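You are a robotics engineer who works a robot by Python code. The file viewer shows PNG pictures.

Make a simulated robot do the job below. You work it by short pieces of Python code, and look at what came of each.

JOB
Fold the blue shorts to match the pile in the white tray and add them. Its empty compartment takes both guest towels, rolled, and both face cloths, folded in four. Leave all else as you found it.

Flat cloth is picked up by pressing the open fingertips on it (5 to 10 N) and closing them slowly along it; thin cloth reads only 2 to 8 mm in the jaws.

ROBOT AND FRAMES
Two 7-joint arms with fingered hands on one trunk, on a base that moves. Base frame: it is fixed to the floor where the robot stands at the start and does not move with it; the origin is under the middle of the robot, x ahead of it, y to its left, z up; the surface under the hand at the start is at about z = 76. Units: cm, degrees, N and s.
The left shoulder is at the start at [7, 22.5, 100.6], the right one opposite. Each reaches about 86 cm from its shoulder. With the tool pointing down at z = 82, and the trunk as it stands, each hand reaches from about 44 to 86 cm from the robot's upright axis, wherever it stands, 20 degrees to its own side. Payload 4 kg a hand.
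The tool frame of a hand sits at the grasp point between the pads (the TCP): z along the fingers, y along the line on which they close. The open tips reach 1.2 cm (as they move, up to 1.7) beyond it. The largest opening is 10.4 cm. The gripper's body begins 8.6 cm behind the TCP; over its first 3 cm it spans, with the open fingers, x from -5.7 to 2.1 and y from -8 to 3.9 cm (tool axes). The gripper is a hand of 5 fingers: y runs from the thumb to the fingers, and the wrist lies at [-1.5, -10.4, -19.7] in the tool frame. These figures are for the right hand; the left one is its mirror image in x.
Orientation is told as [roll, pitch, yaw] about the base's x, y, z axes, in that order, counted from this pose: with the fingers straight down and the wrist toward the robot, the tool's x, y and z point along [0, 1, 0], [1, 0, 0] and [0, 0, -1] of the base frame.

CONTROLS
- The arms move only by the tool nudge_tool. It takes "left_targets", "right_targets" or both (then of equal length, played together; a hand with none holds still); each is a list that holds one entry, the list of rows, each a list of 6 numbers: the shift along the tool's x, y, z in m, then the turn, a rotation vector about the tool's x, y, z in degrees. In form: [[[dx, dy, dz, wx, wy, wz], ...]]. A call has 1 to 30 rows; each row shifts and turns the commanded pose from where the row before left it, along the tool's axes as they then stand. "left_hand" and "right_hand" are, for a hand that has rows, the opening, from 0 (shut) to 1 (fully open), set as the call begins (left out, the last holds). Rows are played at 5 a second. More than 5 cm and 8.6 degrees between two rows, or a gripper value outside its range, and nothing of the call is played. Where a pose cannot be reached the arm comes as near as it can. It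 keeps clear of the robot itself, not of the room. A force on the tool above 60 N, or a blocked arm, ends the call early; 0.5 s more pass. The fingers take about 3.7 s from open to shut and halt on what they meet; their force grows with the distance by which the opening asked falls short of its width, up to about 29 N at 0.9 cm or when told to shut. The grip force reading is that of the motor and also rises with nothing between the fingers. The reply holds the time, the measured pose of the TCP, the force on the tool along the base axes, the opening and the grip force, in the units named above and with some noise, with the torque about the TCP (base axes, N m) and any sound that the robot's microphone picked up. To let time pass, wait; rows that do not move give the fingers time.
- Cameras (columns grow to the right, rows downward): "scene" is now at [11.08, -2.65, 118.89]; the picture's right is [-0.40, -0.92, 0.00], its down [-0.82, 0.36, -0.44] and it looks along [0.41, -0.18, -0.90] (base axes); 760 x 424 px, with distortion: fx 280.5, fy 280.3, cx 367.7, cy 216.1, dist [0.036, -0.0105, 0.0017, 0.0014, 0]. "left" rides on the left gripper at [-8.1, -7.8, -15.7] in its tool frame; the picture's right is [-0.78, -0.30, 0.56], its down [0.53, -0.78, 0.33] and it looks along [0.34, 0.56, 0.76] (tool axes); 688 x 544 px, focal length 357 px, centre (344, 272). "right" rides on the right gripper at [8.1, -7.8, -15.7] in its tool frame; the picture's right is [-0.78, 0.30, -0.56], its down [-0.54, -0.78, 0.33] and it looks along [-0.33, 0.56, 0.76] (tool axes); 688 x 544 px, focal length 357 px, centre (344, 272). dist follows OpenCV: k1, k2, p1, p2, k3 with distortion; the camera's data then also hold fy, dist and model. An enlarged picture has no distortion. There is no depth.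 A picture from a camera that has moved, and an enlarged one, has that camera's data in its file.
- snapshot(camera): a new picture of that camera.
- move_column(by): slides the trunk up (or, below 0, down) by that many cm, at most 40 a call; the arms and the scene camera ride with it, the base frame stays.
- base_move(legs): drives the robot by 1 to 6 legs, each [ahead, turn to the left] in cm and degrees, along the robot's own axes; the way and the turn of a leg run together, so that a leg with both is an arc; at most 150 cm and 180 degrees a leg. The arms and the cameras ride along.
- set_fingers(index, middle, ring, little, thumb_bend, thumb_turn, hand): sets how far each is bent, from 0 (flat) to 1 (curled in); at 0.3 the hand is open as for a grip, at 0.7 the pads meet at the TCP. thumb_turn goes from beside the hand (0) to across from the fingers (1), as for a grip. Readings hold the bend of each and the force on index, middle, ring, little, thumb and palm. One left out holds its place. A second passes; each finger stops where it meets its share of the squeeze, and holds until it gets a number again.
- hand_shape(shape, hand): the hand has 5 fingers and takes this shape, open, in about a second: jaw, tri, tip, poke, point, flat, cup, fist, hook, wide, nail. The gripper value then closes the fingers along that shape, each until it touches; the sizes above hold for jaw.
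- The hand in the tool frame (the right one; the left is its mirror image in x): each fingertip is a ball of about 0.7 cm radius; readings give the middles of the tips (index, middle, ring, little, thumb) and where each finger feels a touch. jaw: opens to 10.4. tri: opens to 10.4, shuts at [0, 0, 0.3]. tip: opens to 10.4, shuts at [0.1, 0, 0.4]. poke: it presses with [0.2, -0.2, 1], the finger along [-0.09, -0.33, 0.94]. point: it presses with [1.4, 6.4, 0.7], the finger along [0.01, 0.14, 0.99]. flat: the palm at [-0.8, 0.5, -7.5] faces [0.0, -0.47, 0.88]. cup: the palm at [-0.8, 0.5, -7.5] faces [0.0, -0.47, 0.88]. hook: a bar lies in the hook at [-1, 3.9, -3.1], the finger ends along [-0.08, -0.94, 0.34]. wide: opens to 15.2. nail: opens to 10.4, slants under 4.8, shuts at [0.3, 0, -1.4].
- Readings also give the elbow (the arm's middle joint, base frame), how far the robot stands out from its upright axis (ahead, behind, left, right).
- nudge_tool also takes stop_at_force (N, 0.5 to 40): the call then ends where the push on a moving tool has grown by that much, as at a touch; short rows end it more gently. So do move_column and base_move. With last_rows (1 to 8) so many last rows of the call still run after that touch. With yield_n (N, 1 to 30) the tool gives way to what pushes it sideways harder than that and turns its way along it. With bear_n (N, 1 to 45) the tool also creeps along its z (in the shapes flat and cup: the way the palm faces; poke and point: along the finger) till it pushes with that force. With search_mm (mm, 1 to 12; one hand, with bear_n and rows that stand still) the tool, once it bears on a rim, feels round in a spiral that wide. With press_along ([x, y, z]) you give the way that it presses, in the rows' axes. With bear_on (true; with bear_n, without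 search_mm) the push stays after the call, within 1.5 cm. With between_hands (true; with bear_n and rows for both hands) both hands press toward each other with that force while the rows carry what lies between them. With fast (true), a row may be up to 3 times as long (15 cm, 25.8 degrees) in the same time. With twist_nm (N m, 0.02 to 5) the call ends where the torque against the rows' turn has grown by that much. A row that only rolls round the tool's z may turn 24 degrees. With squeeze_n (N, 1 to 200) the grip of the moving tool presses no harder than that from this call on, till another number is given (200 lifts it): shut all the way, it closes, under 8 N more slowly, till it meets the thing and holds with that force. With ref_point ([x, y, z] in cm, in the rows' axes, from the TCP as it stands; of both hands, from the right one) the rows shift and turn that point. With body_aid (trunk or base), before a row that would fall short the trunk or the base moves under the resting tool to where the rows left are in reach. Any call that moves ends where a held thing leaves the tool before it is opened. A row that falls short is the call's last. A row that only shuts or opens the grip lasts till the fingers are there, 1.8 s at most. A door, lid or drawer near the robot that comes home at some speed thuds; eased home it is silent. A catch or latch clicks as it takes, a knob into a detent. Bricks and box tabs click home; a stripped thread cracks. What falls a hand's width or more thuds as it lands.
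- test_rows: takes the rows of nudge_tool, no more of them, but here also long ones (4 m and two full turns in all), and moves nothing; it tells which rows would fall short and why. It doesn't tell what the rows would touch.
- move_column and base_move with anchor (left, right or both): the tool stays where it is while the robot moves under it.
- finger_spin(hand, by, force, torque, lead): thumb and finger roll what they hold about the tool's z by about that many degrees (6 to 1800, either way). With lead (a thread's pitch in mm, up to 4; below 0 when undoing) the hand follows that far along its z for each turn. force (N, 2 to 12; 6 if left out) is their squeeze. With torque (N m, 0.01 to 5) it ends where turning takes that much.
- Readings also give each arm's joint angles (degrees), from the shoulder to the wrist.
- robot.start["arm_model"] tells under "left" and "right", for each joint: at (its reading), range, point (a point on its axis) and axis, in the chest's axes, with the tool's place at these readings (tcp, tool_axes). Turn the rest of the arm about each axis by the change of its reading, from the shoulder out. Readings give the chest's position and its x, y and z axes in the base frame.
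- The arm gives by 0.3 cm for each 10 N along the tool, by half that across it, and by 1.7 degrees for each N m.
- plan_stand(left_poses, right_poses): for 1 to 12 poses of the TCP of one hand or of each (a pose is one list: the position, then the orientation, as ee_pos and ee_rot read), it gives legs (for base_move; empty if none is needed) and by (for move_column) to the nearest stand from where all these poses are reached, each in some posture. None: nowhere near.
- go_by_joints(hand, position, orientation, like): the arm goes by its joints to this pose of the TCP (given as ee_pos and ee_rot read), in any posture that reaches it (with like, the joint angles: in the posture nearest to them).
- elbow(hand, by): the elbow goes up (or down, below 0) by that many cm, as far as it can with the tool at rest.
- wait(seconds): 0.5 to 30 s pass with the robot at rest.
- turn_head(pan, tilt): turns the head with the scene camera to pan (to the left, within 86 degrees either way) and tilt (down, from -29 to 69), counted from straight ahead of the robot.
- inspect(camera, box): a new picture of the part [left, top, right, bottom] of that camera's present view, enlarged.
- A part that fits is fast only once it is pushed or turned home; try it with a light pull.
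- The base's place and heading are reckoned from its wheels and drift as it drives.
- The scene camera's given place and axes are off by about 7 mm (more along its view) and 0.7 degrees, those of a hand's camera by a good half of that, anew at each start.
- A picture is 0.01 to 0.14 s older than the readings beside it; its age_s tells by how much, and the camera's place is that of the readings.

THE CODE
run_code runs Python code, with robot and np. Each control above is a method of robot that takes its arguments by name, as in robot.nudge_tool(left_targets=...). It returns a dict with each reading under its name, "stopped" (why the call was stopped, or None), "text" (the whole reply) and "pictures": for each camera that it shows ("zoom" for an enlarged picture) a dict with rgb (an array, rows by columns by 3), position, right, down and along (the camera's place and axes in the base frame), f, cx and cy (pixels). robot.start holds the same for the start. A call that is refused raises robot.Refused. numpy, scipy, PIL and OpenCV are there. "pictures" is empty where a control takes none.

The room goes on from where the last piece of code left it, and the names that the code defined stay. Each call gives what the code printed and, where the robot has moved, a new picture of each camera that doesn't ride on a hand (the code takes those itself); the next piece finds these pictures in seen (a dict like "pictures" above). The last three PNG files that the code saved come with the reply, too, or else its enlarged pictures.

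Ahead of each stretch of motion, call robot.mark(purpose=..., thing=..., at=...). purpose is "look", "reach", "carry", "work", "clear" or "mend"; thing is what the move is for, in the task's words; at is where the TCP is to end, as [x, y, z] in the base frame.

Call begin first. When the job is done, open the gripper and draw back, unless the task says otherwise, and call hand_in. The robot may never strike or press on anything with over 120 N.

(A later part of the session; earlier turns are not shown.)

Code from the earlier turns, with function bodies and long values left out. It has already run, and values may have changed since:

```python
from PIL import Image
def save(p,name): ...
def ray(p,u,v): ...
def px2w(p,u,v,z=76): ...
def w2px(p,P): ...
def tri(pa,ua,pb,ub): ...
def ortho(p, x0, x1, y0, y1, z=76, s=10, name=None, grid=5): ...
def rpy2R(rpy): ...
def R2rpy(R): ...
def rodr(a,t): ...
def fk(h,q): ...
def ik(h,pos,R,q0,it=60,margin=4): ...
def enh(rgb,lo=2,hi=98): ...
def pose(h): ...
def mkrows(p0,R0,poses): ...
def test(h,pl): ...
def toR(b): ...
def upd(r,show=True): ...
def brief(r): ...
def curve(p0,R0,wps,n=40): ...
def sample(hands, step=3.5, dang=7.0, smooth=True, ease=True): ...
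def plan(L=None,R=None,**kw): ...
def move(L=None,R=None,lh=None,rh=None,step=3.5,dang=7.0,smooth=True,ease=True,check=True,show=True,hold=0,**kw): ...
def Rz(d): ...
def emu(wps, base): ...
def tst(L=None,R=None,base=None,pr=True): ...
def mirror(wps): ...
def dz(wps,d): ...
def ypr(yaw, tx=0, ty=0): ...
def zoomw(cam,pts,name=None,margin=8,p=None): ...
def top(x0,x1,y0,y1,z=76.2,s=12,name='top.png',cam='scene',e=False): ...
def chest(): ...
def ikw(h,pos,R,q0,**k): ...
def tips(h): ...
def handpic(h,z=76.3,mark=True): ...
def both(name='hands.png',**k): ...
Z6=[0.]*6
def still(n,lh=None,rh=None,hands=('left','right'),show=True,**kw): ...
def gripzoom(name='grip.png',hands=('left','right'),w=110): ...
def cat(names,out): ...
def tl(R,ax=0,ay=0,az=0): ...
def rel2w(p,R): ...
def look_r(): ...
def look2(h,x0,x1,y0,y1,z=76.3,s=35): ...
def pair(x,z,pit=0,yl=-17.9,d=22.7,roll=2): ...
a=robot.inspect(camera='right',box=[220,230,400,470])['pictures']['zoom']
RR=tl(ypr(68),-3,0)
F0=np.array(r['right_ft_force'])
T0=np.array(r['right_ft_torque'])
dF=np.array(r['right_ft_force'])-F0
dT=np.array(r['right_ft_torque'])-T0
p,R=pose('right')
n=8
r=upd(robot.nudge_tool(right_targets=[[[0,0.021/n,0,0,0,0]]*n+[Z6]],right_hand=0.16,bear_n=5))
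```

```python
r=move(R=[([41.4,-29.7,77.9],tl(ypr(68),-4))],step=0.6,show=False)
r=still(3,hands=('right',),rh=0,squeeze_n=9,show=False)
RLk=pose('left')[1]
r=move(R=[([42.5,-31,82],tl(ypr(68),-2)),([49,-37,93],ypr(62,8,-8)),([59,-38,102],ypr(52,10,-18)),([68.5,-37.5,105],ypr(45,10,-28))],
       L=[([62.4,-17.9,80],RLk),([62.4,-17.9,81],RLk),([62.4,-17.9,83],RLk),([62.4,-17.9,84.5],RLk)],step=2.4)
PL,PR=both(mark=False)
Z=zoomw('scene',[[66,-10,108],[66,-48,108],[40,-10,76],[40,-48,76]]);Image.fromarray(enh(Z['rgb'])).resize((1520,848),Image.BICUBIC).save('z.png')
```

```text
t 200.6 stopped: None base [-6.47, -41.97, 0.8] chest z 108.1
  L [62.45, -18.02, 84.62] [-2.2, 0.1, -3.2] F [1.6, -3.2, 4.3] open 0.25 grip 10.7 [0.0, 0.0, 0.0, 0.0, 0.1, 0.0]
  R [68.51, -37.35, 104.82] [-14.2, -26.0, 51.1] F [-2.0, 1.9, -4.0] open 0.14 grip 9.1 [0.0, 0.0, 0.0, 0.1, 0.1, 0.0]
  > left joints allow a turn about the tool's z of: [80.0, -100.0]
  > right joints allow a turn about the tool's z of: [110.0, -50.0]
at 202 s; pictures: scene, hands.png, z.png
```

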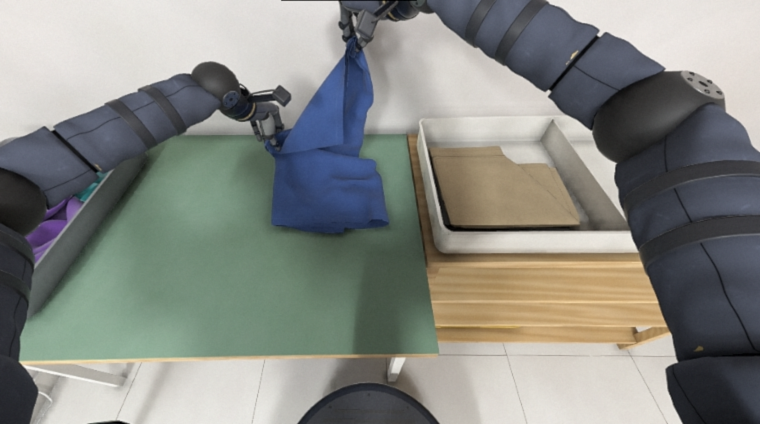

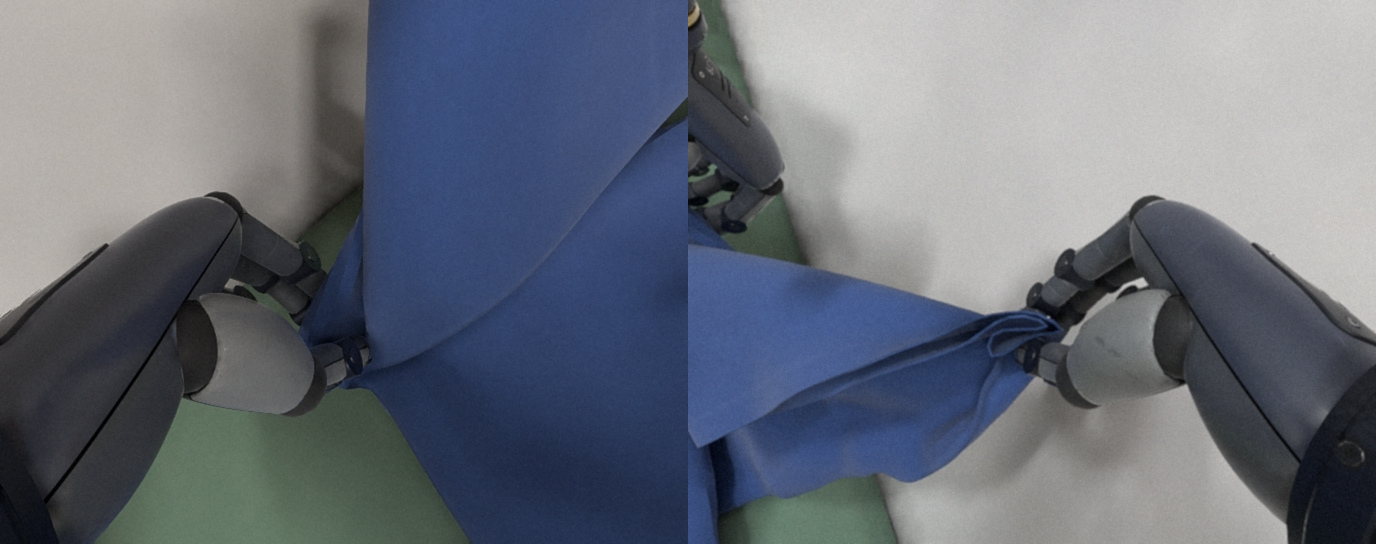

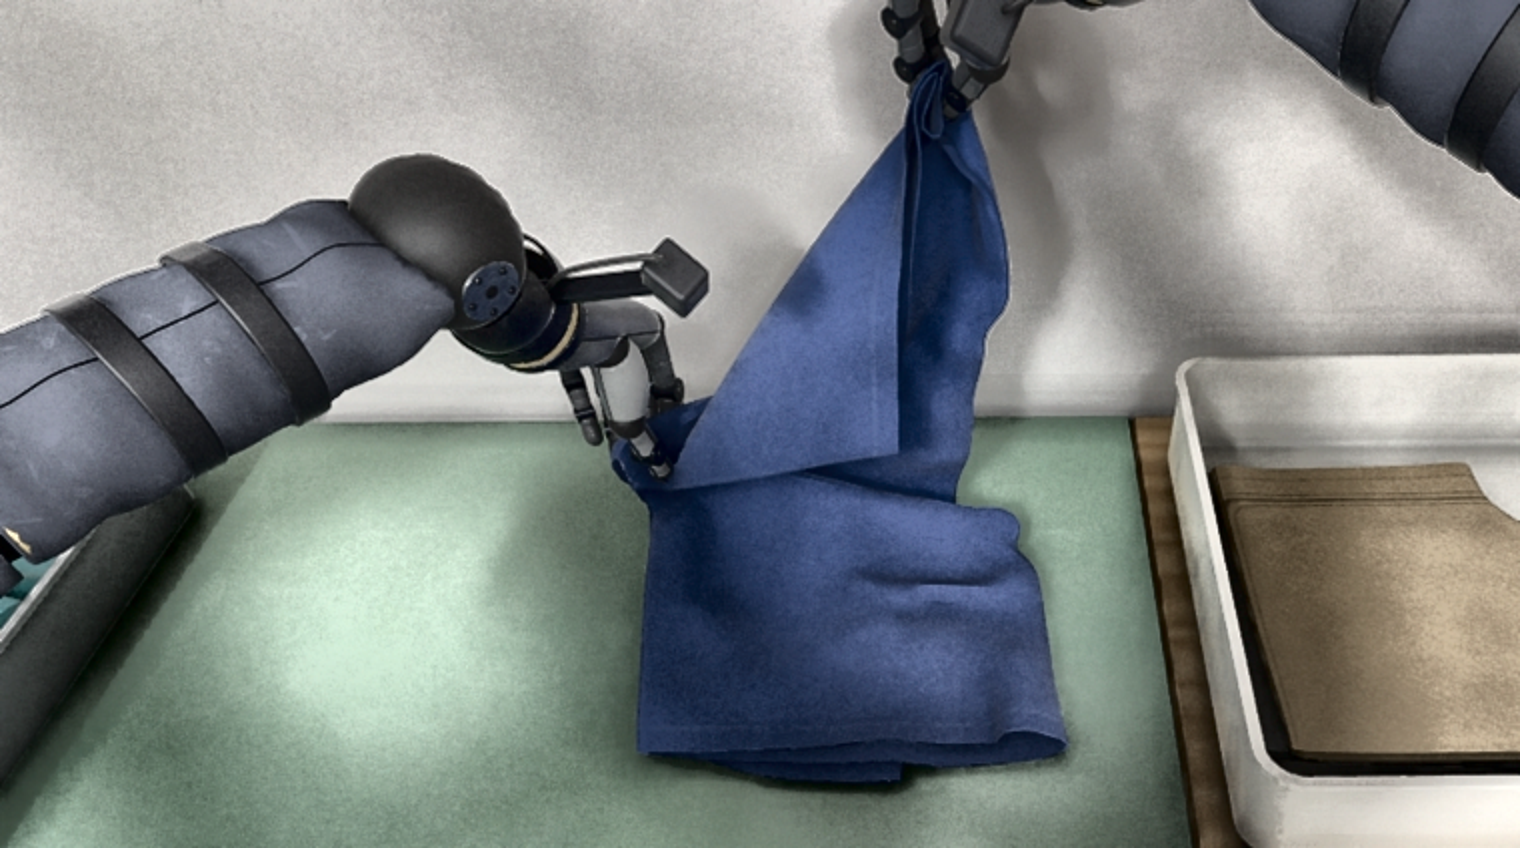

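```python
r=move(R=[([70,-38.3,100],ypr(48,10,-24)),([69.8,-38.8,95.5],ypr(52,10,-20)),([62,-40.3,92],ypr(58,10,-12)),([53,-41,86],ypr(64,8,-4)),([45.7,-39.6,79],ypr(68,5,0))],
       L=[([62.4,-17.9,81.5],RLk),([62.4,-17.9,80],RLk),([62.4,-17.9,80],RLk),([62.4,-17.9,80],RLk),([62.4,-17.9,80],RLk)],step=2.4)
r=move(R=[([45.7,-39.6,79.3],ypr(68,5,0))],rh=0.35,step=0.3,hold=2,squeeze_n=200,show=False)
r=move(R=[([46.5,-41,83.5],ypr(62,4,0)),([56,-43,85],ypr(25,2,0))],rh=0.55,step=3,dang=8)
Zs=top(30,78,-56,-8,z=76.6,s=16,name='top.png',e=True)
PL,PR=both(mark=False)
```

```text
t 205.8 stopped: None base [-6.47, -41.97, 0.8] chest z 108.13
  L [62.33, -17.82, 79.87] [-2.0, 0.1, -3.2] F [0.5, 1.3, 3.0] open 0.24 grip 11.0 [0.0, 0.0, 0.1, 0.0, 0.0, 0.0]
  R [45.8, -39.65, 79.07] [1.6, -4.6, 67.6] F [2.4, -0.4, 1.2] open 0.17 grip 9.0 [0.0, 0.0, 0.0, 0.0, 0.0, 0.1]
  > left joints allow a turn about the tool's z of: [70.0, -100.0]
  > right joints allow a turn about the tool's z of: [170.0, -160.0]
t 208.9 stopped: None base [-6.47, -41.97, 0.8] chest z 108.19
  L [62.35, -17.8, 79.88] [-2.0, 0.1, -3.2] F [1.2, 2.3, 2.9] open 0.24 grip 10.3 [0.0, 0.0, 0.0, 0.1, 0.0, 0.0]
  R [56.06, -43.04, 84.98] [2.0, -0.8, 25.2] F [-0.9, -0.4, 0.5] open 5.63 grip 0.1 [0.0, 0.1, 0.0, 0.0, 0.1, 0.0]
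  > right joints allow a turn about the tool's z of: [120.0, -100.0]
at 209 s; pictures: scene, top.png, hands.png
```

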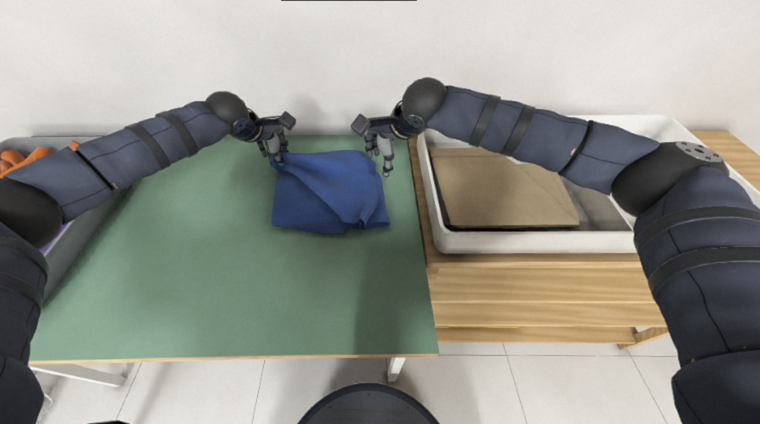

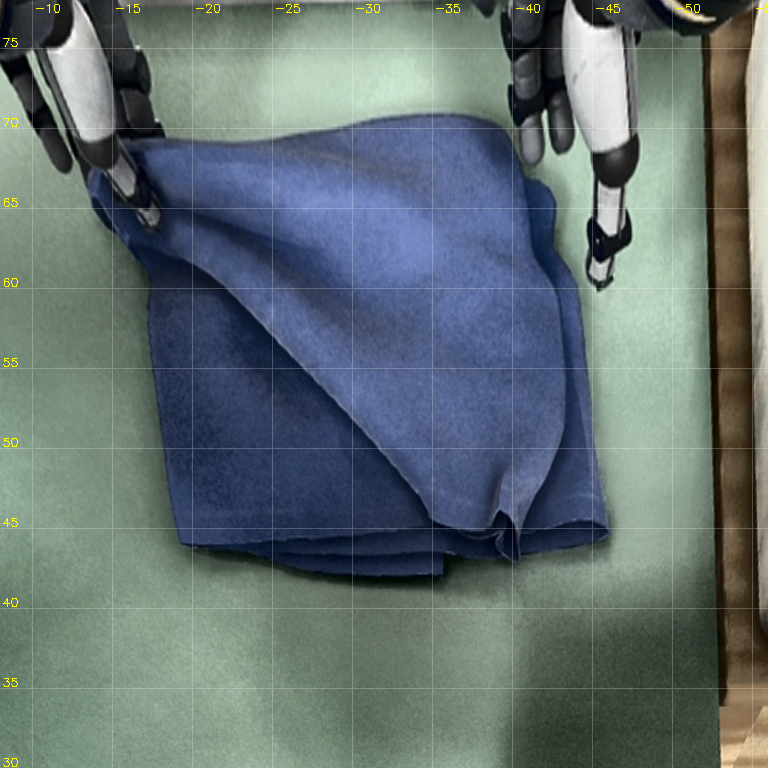

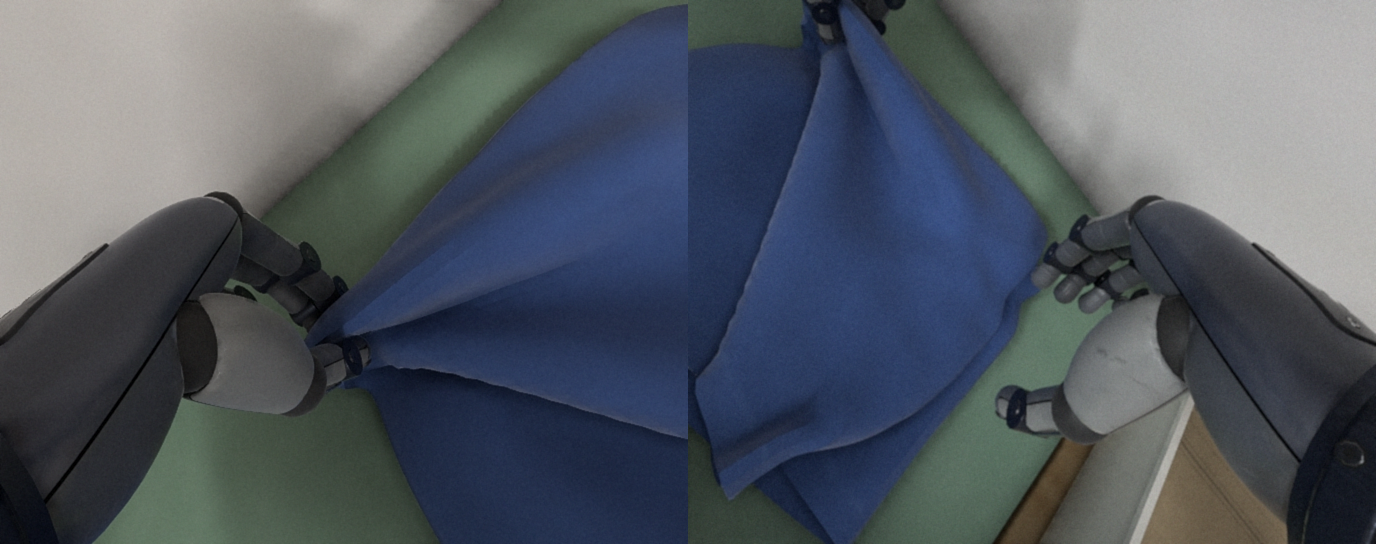

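```python
robot.mark(purpose='reach',thing='blue shorts, right end of the cross fold',at=[64.5,-40.8,77.9])
RR=tl(ypr(8),-0.5,0)
r=move(R=[([62,-41.5,83],ypr(12)),([64.5,-41,81.5],RR)],rh=0.56,step=2)
A,B=look2('right',55,75,-48,-33,z=77,s=38)
print(tips('right').round(1))
```

```text
t 210.6 stopped: None base [-6.47, -41.97, 0.8] chest z 108.15
  L [62.35, -17.8, 79.88] [-2.0, 0.1, -3.2] F [1.0, 2.3, 2.8] open 0.24 grip 11.1 [0.0, 0.0, 0.1, 0.0, 0.0, 0.0]
  R [64.41, -41.03, 81.47] [0.0, -0.4, 8.0] F [-0.4, -0.2, -0.1] open 5.81 grip 0.0 [0.0, 0.0, 0.1, 0.0, 0.0, 0.1]
  > right joints allow a turn about the tool's z of: [60.0, -70.0]
cams [  6.85 -41.63 127.95] [ 55.43 -34.1   97.06]
[[ 68.  -39.9  81.1]
 [ 68.2 -41.6  81.1]
 [ 68.4 -43.2  81.5]
 [ 68.8 -44.7  82.7]
 [ 60.9 -41.6  81.2]]
at 211 s; pictures: scene, ab.png
```

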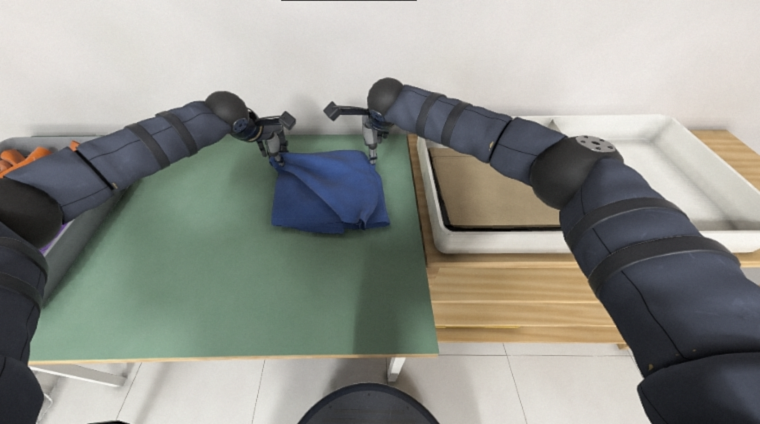

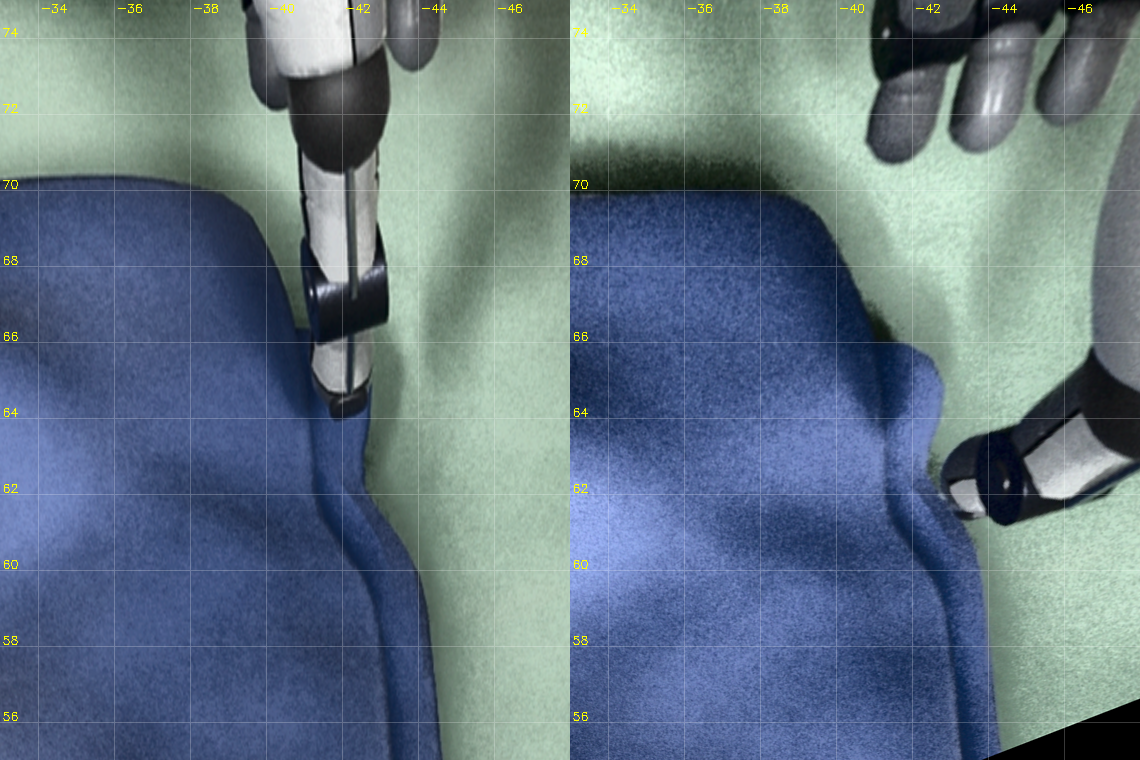

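```python
RR=tl(ypr(8),2.0,0)
r=move(R=[([64.2,-40.2,77.65],RR)],step=1.2,hold=1)
print(tips('right').round(2))
n=8
r=upd(robot.nudge_tool(right_targets=[[[0,0.021/n,0,0,0,0]]*n+[Z6]],right_hand=0.17,bear_n=5))
print(r['right_fingertips'])
gripzoom('g1.png',hands=('right',),w=110)
Zs=top(30,78,-56,-8,z=76.6,s=16,name='top.png',e=True)
```

```text
t 212.0 stopped: None base [-6.47, -41.97, 0.8] chest z 108.15
  L [62.35, -17.8, 79.89] [-2.0, 0.1, -3.2] F [0.6, 2.5, 3.1] open 0.28 grip 11.1 [0.0, 0.0, 0.0, 0.1, 0.1, 0.0]
  R [64.25, -40.11, 77.63] [0.3, 1.9, 8.0] F [1.0, -1.1, 0.7] open 5.81 grip 0.0 [0.0, 0.1, 0.1, 0.0, 0.0, 0.0]
  > right joints allow a turn about the tool's z of: [50.0, -60.0]
[[ 67.78 -39.01  77.12]
 [ 67.98 -40.69  77.11]
 [ 68.2  -42.27  77.48]
 [ 68.67 -43.81  78.7 ]
 [ 60.69 -40.66  77.55]]
t 214.3 stopped: None base [-6.47, -41.97, 0.8] chest z 108.15
  L [62.27, -17.77, 79.94] [-2.0, 0.0, -3.2] F [1.8, 1.8, 2.8] open 0.28 grip 11.2 [0.0, 0.0, 0.1, 0.0, 0.0, 0.0]
  R [66.23, -39.8, 77.54] [0.1, 2.1, 7.6] F [-1.4, -0.3, 6.2] open 0.95 grip 1.8 [0.0, 0.0, 0.0, 0.1, 0.0, 0.0]
  > right joints allow a turn about the tool's z of: [40.0, -40.0]
[[0.61, 0.94, 0.4], [-1.1, 0.93, 0.43], [-2.71, 0.49, 0.09], [-4.26, 0.65, -1.18], [-0.06, -1.43, 0.22]]
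at 214 s; pictures: scene, g1.png, top.png
```

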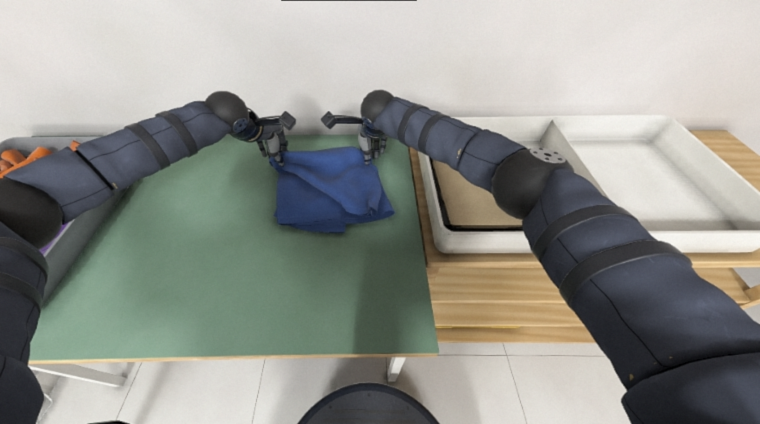

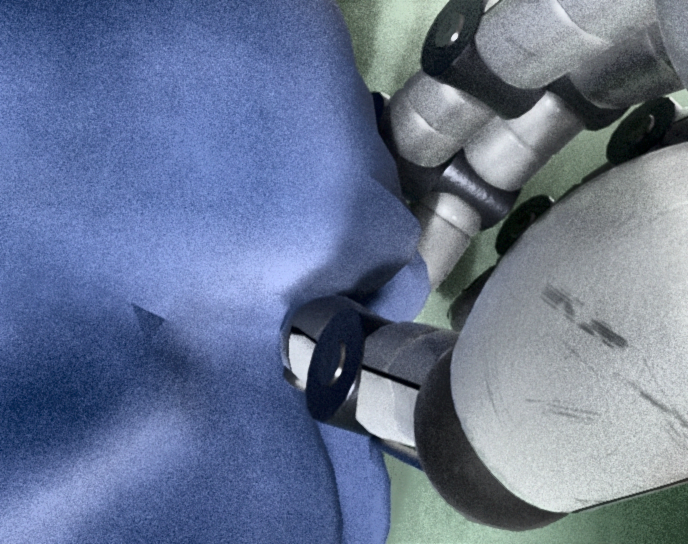

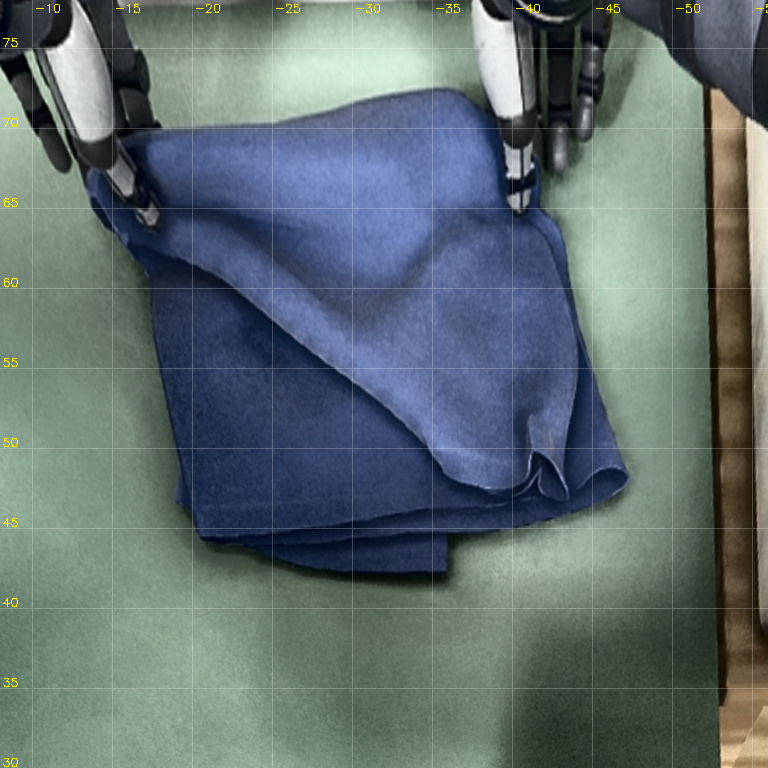

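```python
r=still(3,hands=('right',),rh=0,squeeze_n=10,show=False)
print(r['right_fingertips'])
robot.mark(purpose='carry',thing='blue shorts',at=[46,-70,82])
r=move(L=[([62,-17.8,82],RLk),([60,-17.8,88],RLk)],R=[([65.3,-39.9,81.5],RR),([61.5,-40,88],tl(ypr(8),0,2))],step=1.6)
print(r['right_fingertips'])
PL,PR=both(mark=False)
Z=zoomw('scene',[[66,-10,92],[66,-48,92],[40,-10,76],[40,-48,76]]);Image.fromarray(enh(Z['rgb'])).save('z.png')
```

```text
[[0.58, 0.7, 0.43], [-1.08, 0.67, 0.33], [-2.71, 0.35, 0.1], [-4.11, 0.36, -1.21], [-0.01, -1.27, 0.28]]
t 218.0 stopped: None base [-6.47, -41.97, 0.8] chest z 108.16
  L [60.12, -17.82, 87.91] [-2.0, 0.1, -3.2] F [2.6, -0.4, 0.9] open 0.28 grip 11.2 [0.0, 0.1, 0.1, 0.1, 0.0, 0.1]
  R [61.61, -40.1, 87.49] [1.8, 0.1, 8.0] F [-0.4, -0.1, -0.9] open 0.35 grip 9.6 [0.1, 0.0, 0.0, 0.0, 0.0, 0.0]
  > left joints allow a turn about the tool's z of: [90.0, -120.0]
  > right joints allow a turn about the tool's z of: [70.0, -80.0]
[[0.48, 0.66, 0.42], [-1.04, 0.58, 0.37], [-2.72, 0.12, 0.13], [-4.21, 0.28, -1.17], [-0.05, -1.04, 0.22]]
at 219 s; pictures: scene, hands.png, z.png
```

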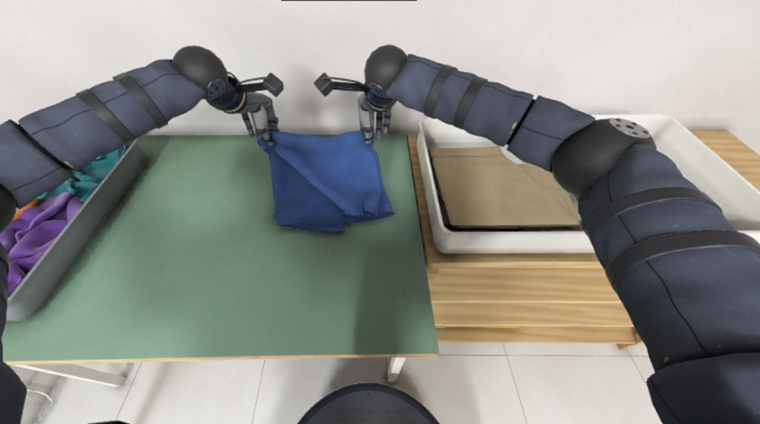

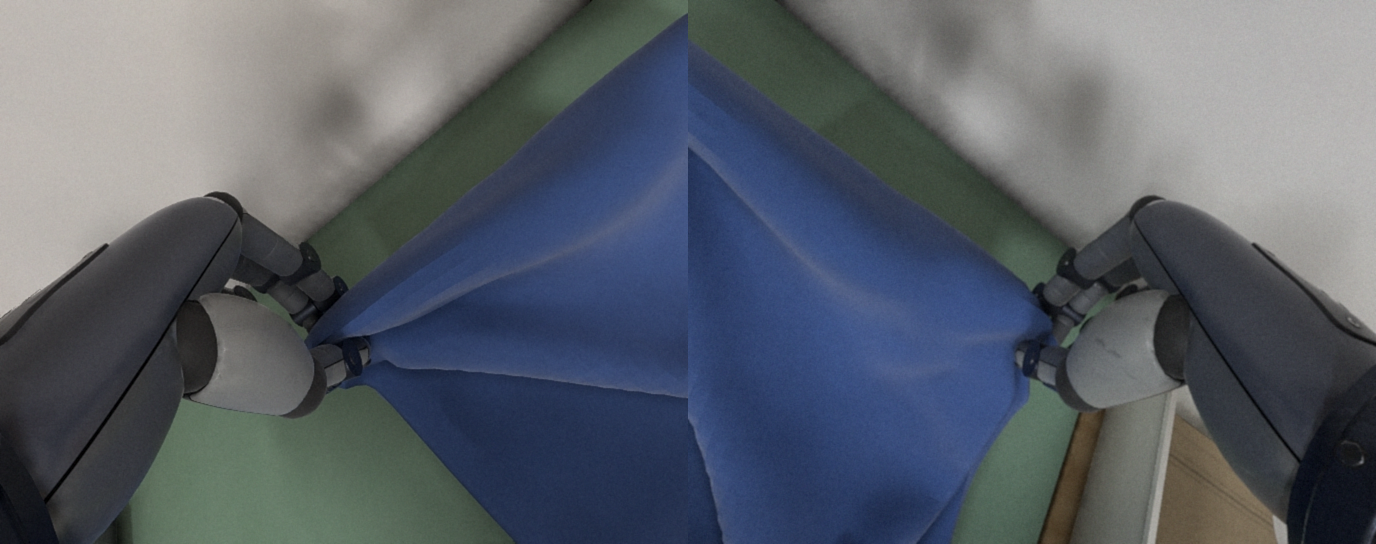

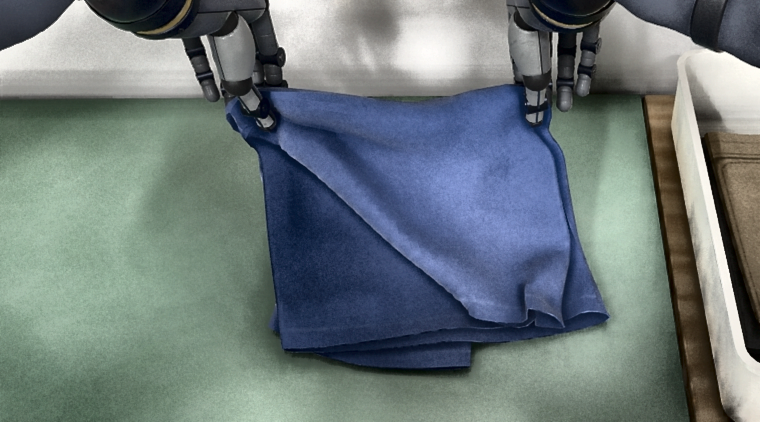

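```python
W=[pair(55,97,-8,yl=-18,d=22.5),pair(54,110,-20,yl=-22,d=22.6)]
r=move(L=[w[0] for w in W],R=[w[1] for w in W],step=2.6)
print(r['left_fingertips'],r['right_fingertips'])
PL,PR=both(mark=False)
Z=zoomw('scene',[[54,-14,110],[54,-52,110],[54,-14,78],[54,-52,78]]);Image.fromarray(enh(Z['rgb'])).save('z.png')
```

```text
t 221.5 stopped: None base [-6.47, -41.97, 0.8] chest z 108.14
  L [54.11, -22.07, 110.01] [-0.6, -19.9, -3.2] F [-1.2, -1.1, 0.6] open 0.28 grip 10.6 [0.1, 0.0, 0.1, 0.1, 0.0, 0.1]
  R [53.96, -44.7, 109.98] [-1.7, -19.7, 10.7] F [1.2, -0.4, -1.2] open 0.35 grip 10.2 [0.1, 0.1, 0.0, 0.1, 0.0, 0.0]
  > left joints allow a turn about the tool's z of: [190.0, -150.0]
  > right joints allow a turn about the tool's z of: [140.0, -150.0]
[[-0.68, 1.04, 0.54], [1.1, 0.78, 0.4], [2.79, 0.22, 0.08], [4.23, 0.34, -1.12], [-0.24, -0.95, 0.31]] [[0.48, 0.66, 0.42], [-1.04, 0.58, 0.37], [-2.72, 0.12, 0.13], [-4.21, 0.28, -1.17], [-0.05, -1.04, 0.22]]
at 223 s; pictures: scene, hands.png, z.png
```

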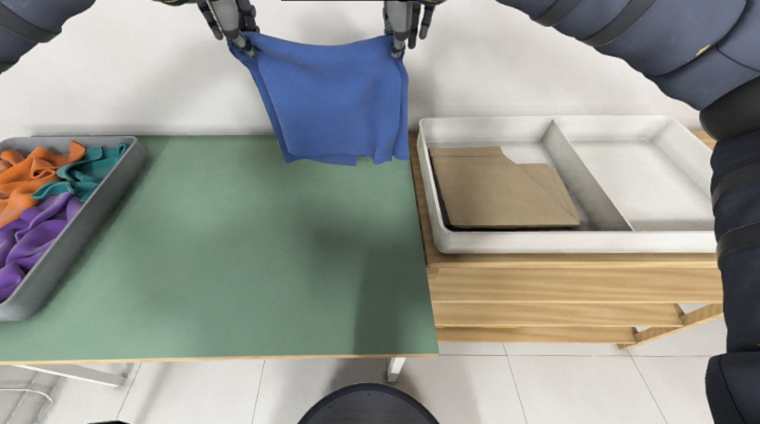

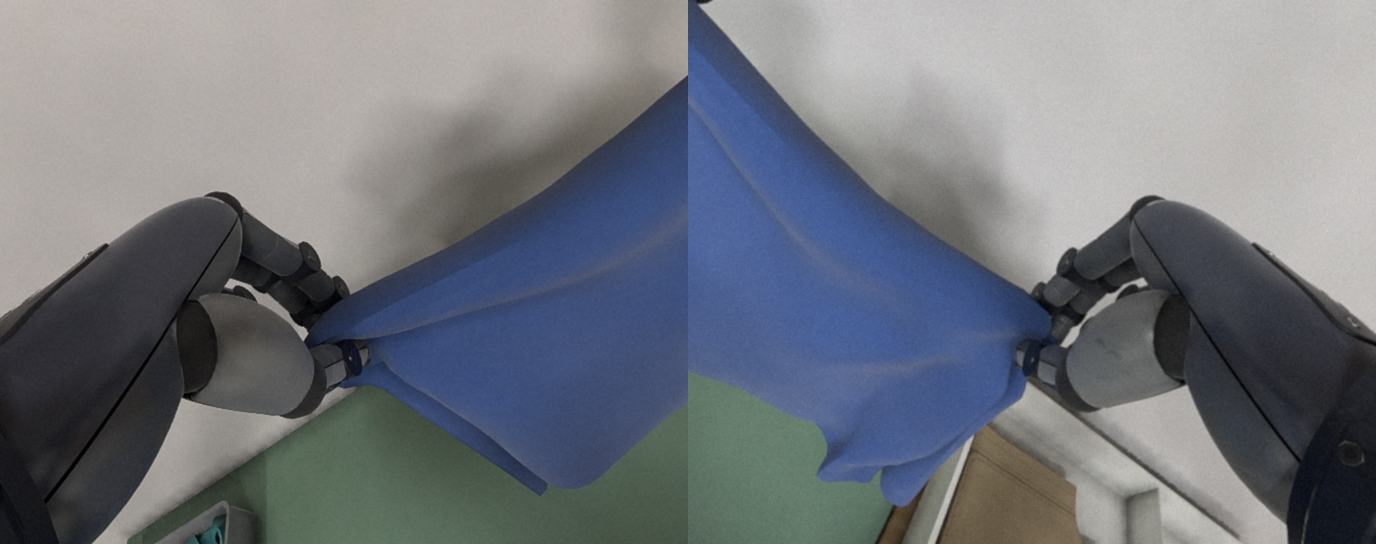

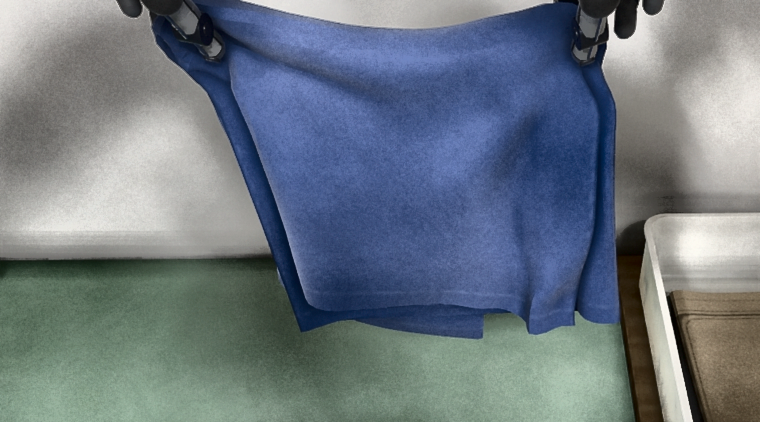

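```python
Sx=robot.snapshot(camera='scene')['pictures']['scene']
Zt=zoomw('scene',[[36,-53,85],[76,-53,85],[36,-92,85],[76,-92,85],[36,-53,76]]);Zt['rgb']=enh(Zt['rgb'])
ortho(Zt,32,80,-95,-50,z=85,s=15,name='a.png',grid=5)
PRx=zoomw('right',[[45,-53,85],[76,-53,85],[45,-92,85],[76,-92,85]]);PRx['rgb']=enh(PRx['rgb']);ortho(PRx,32,80,-95,-50,z=85,s=15,name='b.png',grid=5)
cat(['a.png','b.png'],'ab.png')
def pr2(x,z,pit,yl,yw=5,d=22.6): return ([x,yl,z],ypr(-yw,0,pit)),([x+0.4,yl-d,z],ypr(yw,0,pit))
for pit in (-35,-50):
    W=[pr2(58,114,-30,-35),pr2(66,114,pit,-58,10),pr2(69.3,109,pit,-61,15),pr2(68.3,105,pit,-61,15),pr2(58,94.5,-35,-61.2,20),pr2(50,87,-25,-61.3,22),pr2(46.7,83.7,-20,-61.4,22)]
    tst(L=[w[0] for w in W],R=[w[1] for w in W])
```

```text
left hand would fall short: row 3 (row 3: the arm would meet the robot's body; short by 1.8 cm and 1.0 degrees; another posture of the arm reaches the last pose; with body_aid the robot looks for a place from which the rows are in reach)
every row is in reach
at 223 s; pictures: scene, ab.png
```

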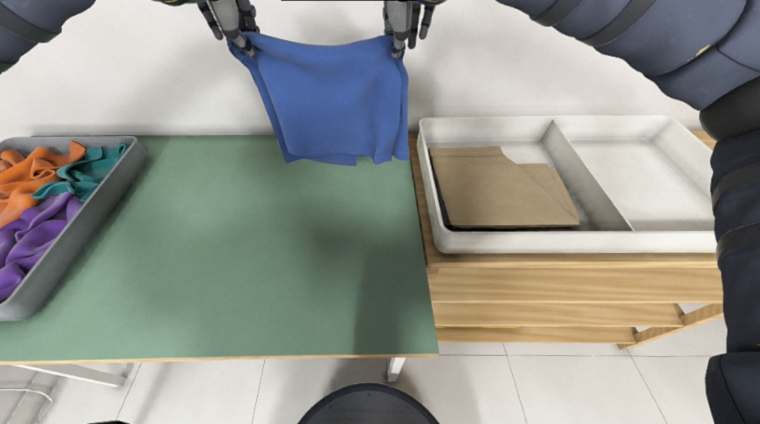

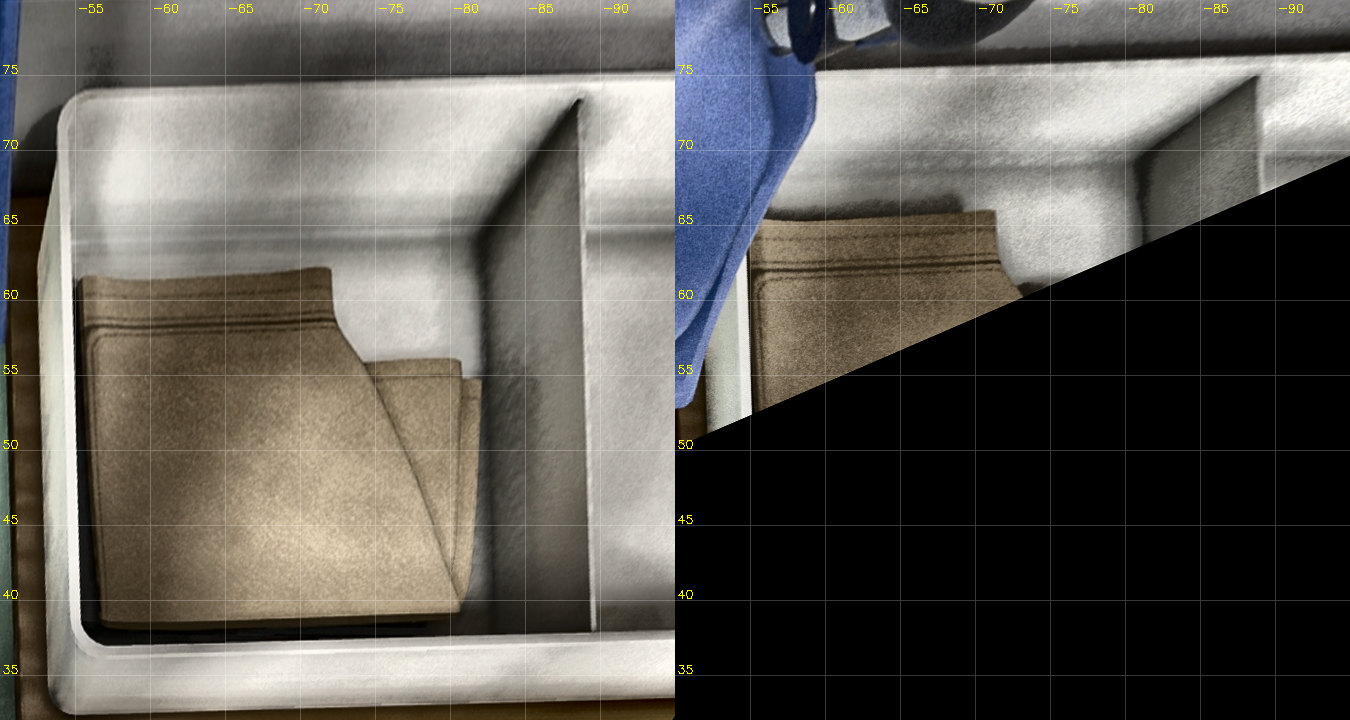

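```python
robot.mark(purpose='carry',thing='blue shorts onto the pile',at=[46.7,-72.7,83.7])
W=[pr2(57,114,-30,-34),pr2(65,114.3,-46,-56,10),pr2(68.5,112,-50,-60.7,14),pr2(69,108.5,-50,-61,15)]
r=move(L=[w[0] for w in W],R=[w[1] for w in W],step=2.8)
Zt=zoomw('scene',[[40,-50,78],[76,-50,112],[40,-92,78],[76,-92,112]]);Image.fromarray(enh(Zt['rgb'])).save('z.png')
PL,PR=both(mark=False)
```

```text
t 228.1 stopped: None base [-6.47, -41.97, 0.8] chest z 108.17
  L [68.94, -61.07, 108.5] [16.7, -47.6, -22.3] F [-0.9, -3.8, 0.8] open 0.3 grip 10.3 [0.0, 0.0, 0.1, 0.0, 0.1, 0.0]
  R [69.47, -83.52, 108.44] [-16.8, -48.1, 22.3] F [-0.7, -0.2, -0.7] open 0.29 grip 10.0 [0.0, 0.0, 0.1, 0.0, 0.0, 0.1]
  > left joints allow a turn about the tool's z of: [40.0, -10.0]
  > right joints allow a turn about the tool's z of: [0.0, 0.0]
at 230 s; pictures: scene, z.png, hands.png
```

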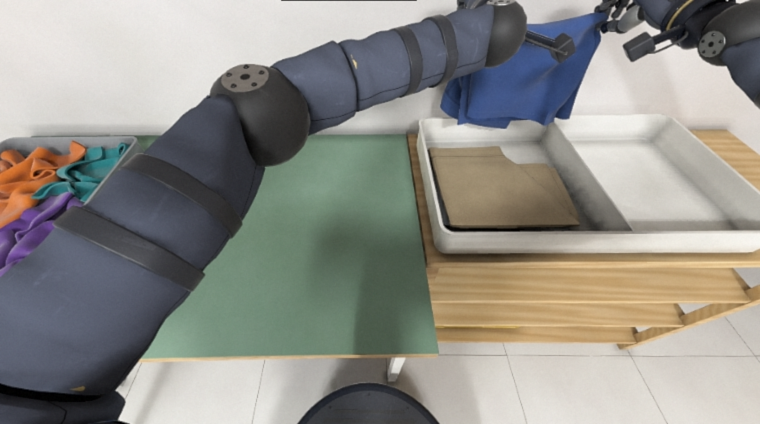

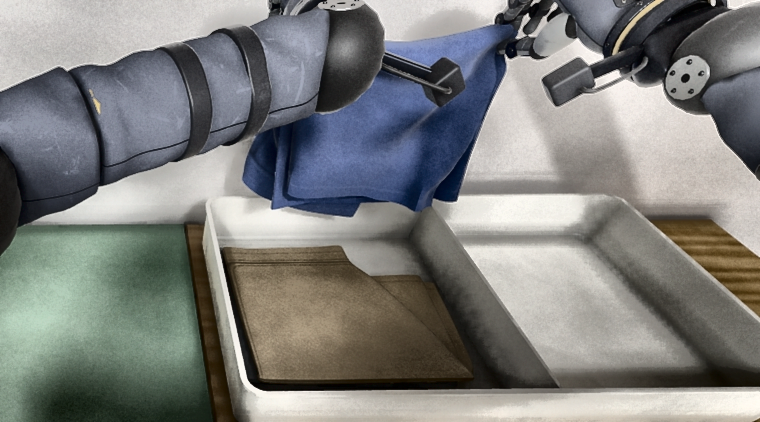

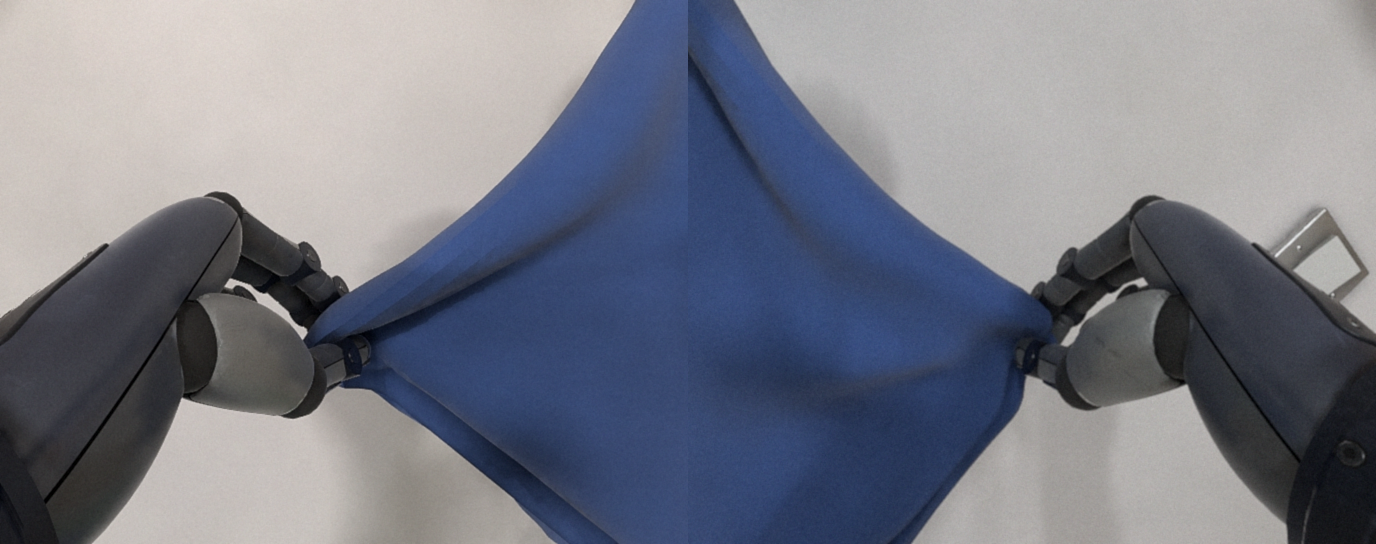

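```python
def px2x(p,u,v,x):
    d=ray(p,u,v);o=np.array(p['position']);return o+d*(x-o[0])/d[0]
for nm,uv in [('waist low',(352,216)),('hem L',(273,208)),('hem R',(456,201)),('hinge',(243,180)),('U hem',(420,211))]:
    print(nm,[px2x(Zt,*uv,x).round(1) for x in (68,70,72)])
```

```text
waist low [array([ 68. , -74.9,  85.8]), array([ 70. , -76. ,  84.4]), array([ 72. , -77.1,  83. ])]
hem L [array([ 68., -63.,  87.]), array([ 70. , -63.7,  85.6]), array([ 72. , -64.4,  84.3])]
hem R [array([ 68. , -88.7,  88.4]), array([ 70. , -90.2,  87.1]), array([ 72. , -91.8,  85.8])]
hinge [array([ 68. , -57.8,  91.4]), array([ 70. , -58.3,  90.2]), array([ 72. , -58.8,  89. ])]
U hem [array([ 68. , -84.4,  86.7]), array([ 70. , -85.8,  85.4]), array([ 72. , -87.2,  84. ])]
at 230 s; pictures: none, as the robot has not moved
```

```python
W=[pr2(69,107,-50,-60.1,15),pr2(68.3,104,-49,-60.1,15),pr2(66,101.3,-46,-60.2,16),pr2(58,93.5,-36,-60.6,20),pr2(51,86.8,-27,-61,24),pr2(48,84.2,-22,-61.2,25)]
r=move(L=[w[0] for w in W],R=[w[1] for w in W],step=1.8,stop_at_force=None) if False else move(L=[w[0] for w in W],R=[w[1] for w in W],step=1.8)
Zt=zoomw('scene',[[36,-52,78],[76,-52,90],[36,-92,78],[76,-92,90]]);Image.fromarray(enh(Zt['rgb'])).save('z.png')
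PL,PR=both(mark=False)
```

```text
t 235.2 stopped: None base [-6.47, -41.97, 0.8] chest z 108.07
  L [47.98, -61.04, 84.26] [9.6, -19.8, -26.7] F [2.2, -2.3, 2.3] open 0.23 grip 11.1 [0.0, 0.0, 0.0, 0.1, 0.0, 0.0]
  R [48.25, -83.92, 84.19] [-9.4, -19.9, 26.9] F [1.6, -0.1, 0.3] open 0.22 grip 9.8 [0.1, 0.0, 0.0, 0.0, 0.0, 0.0]
  > left joints allow a turn about the tool's z of: [120.0, -40.0]
  > right joints allow a turn about the tool's z of: [0.0, 0.0]
at 235 s; pictures: scene, z.png, hands.png
```

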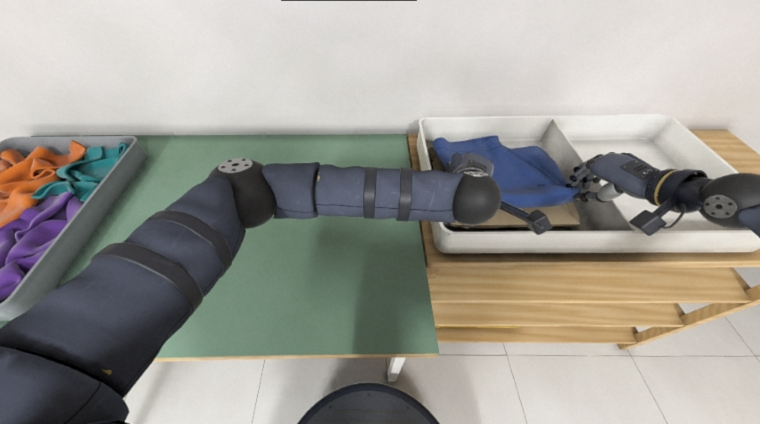

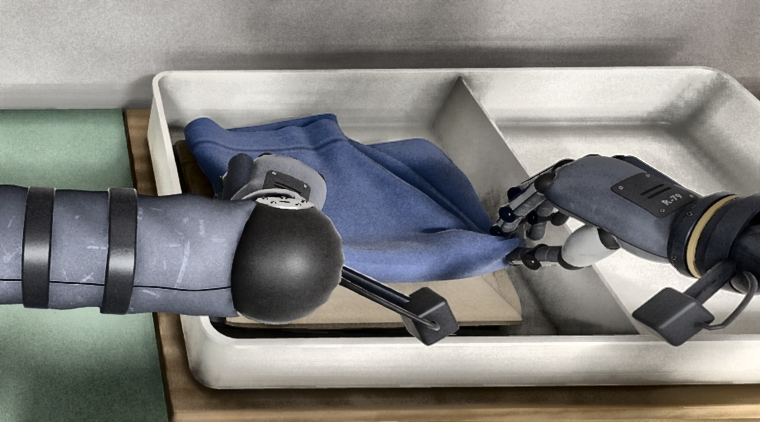

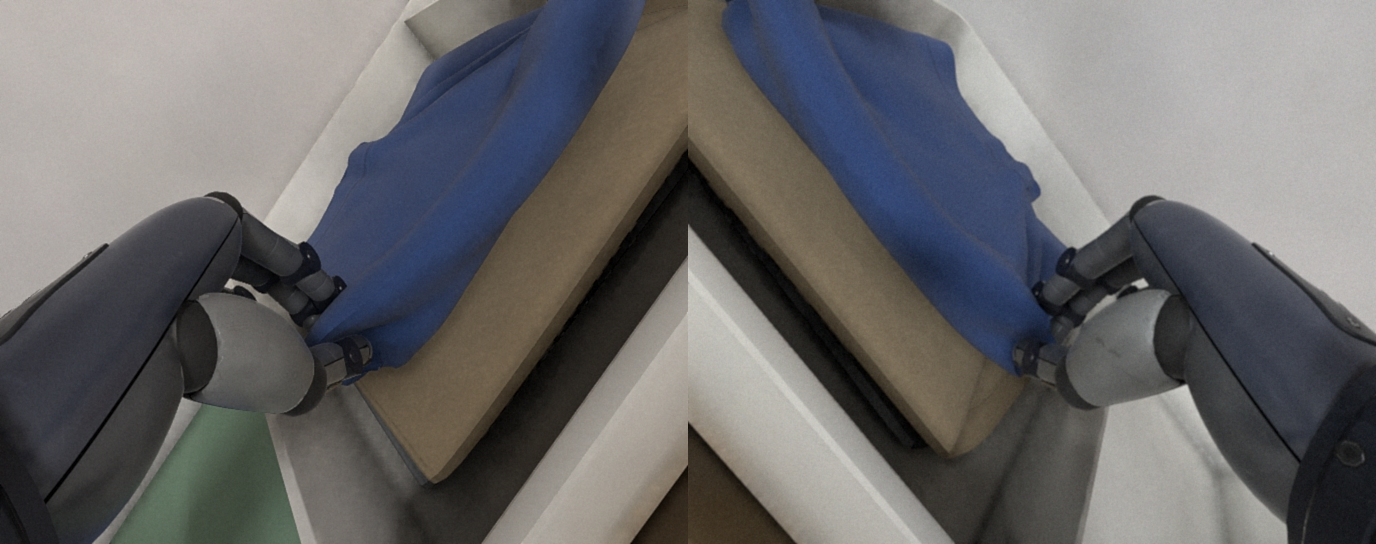

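```python
Zt=top(34,80,-95,-52,z=80,s=15,name='a.png',e=True)
ortho(dict(PR,rgb=enh(PR['rgb'])),34,80,-95,-52,z=80,s=15,name='b.png')
cat(['a.png','b.png'],'ab.png')
print(tips('left').round(1),tips('right').round(1))
```

```text
[[ 48.8 -62.   84.1]
 [ 49.1 -60.3  84.3]
 [ 49.3 -58.6  84.7]
 [ 49.5 -57.3  86.1]
 [ 47.1 -61.   83.6]] [[ 48.6 -83.1  84. ]
 [ 49.3 -84.7  84.1]
 [ 49.3 -86.4  84.5]
 [ 49.7 -87.6  86. ]
 [ 47.4 -84.3  83.5]]
at 235 s; pictures: ab.png
```

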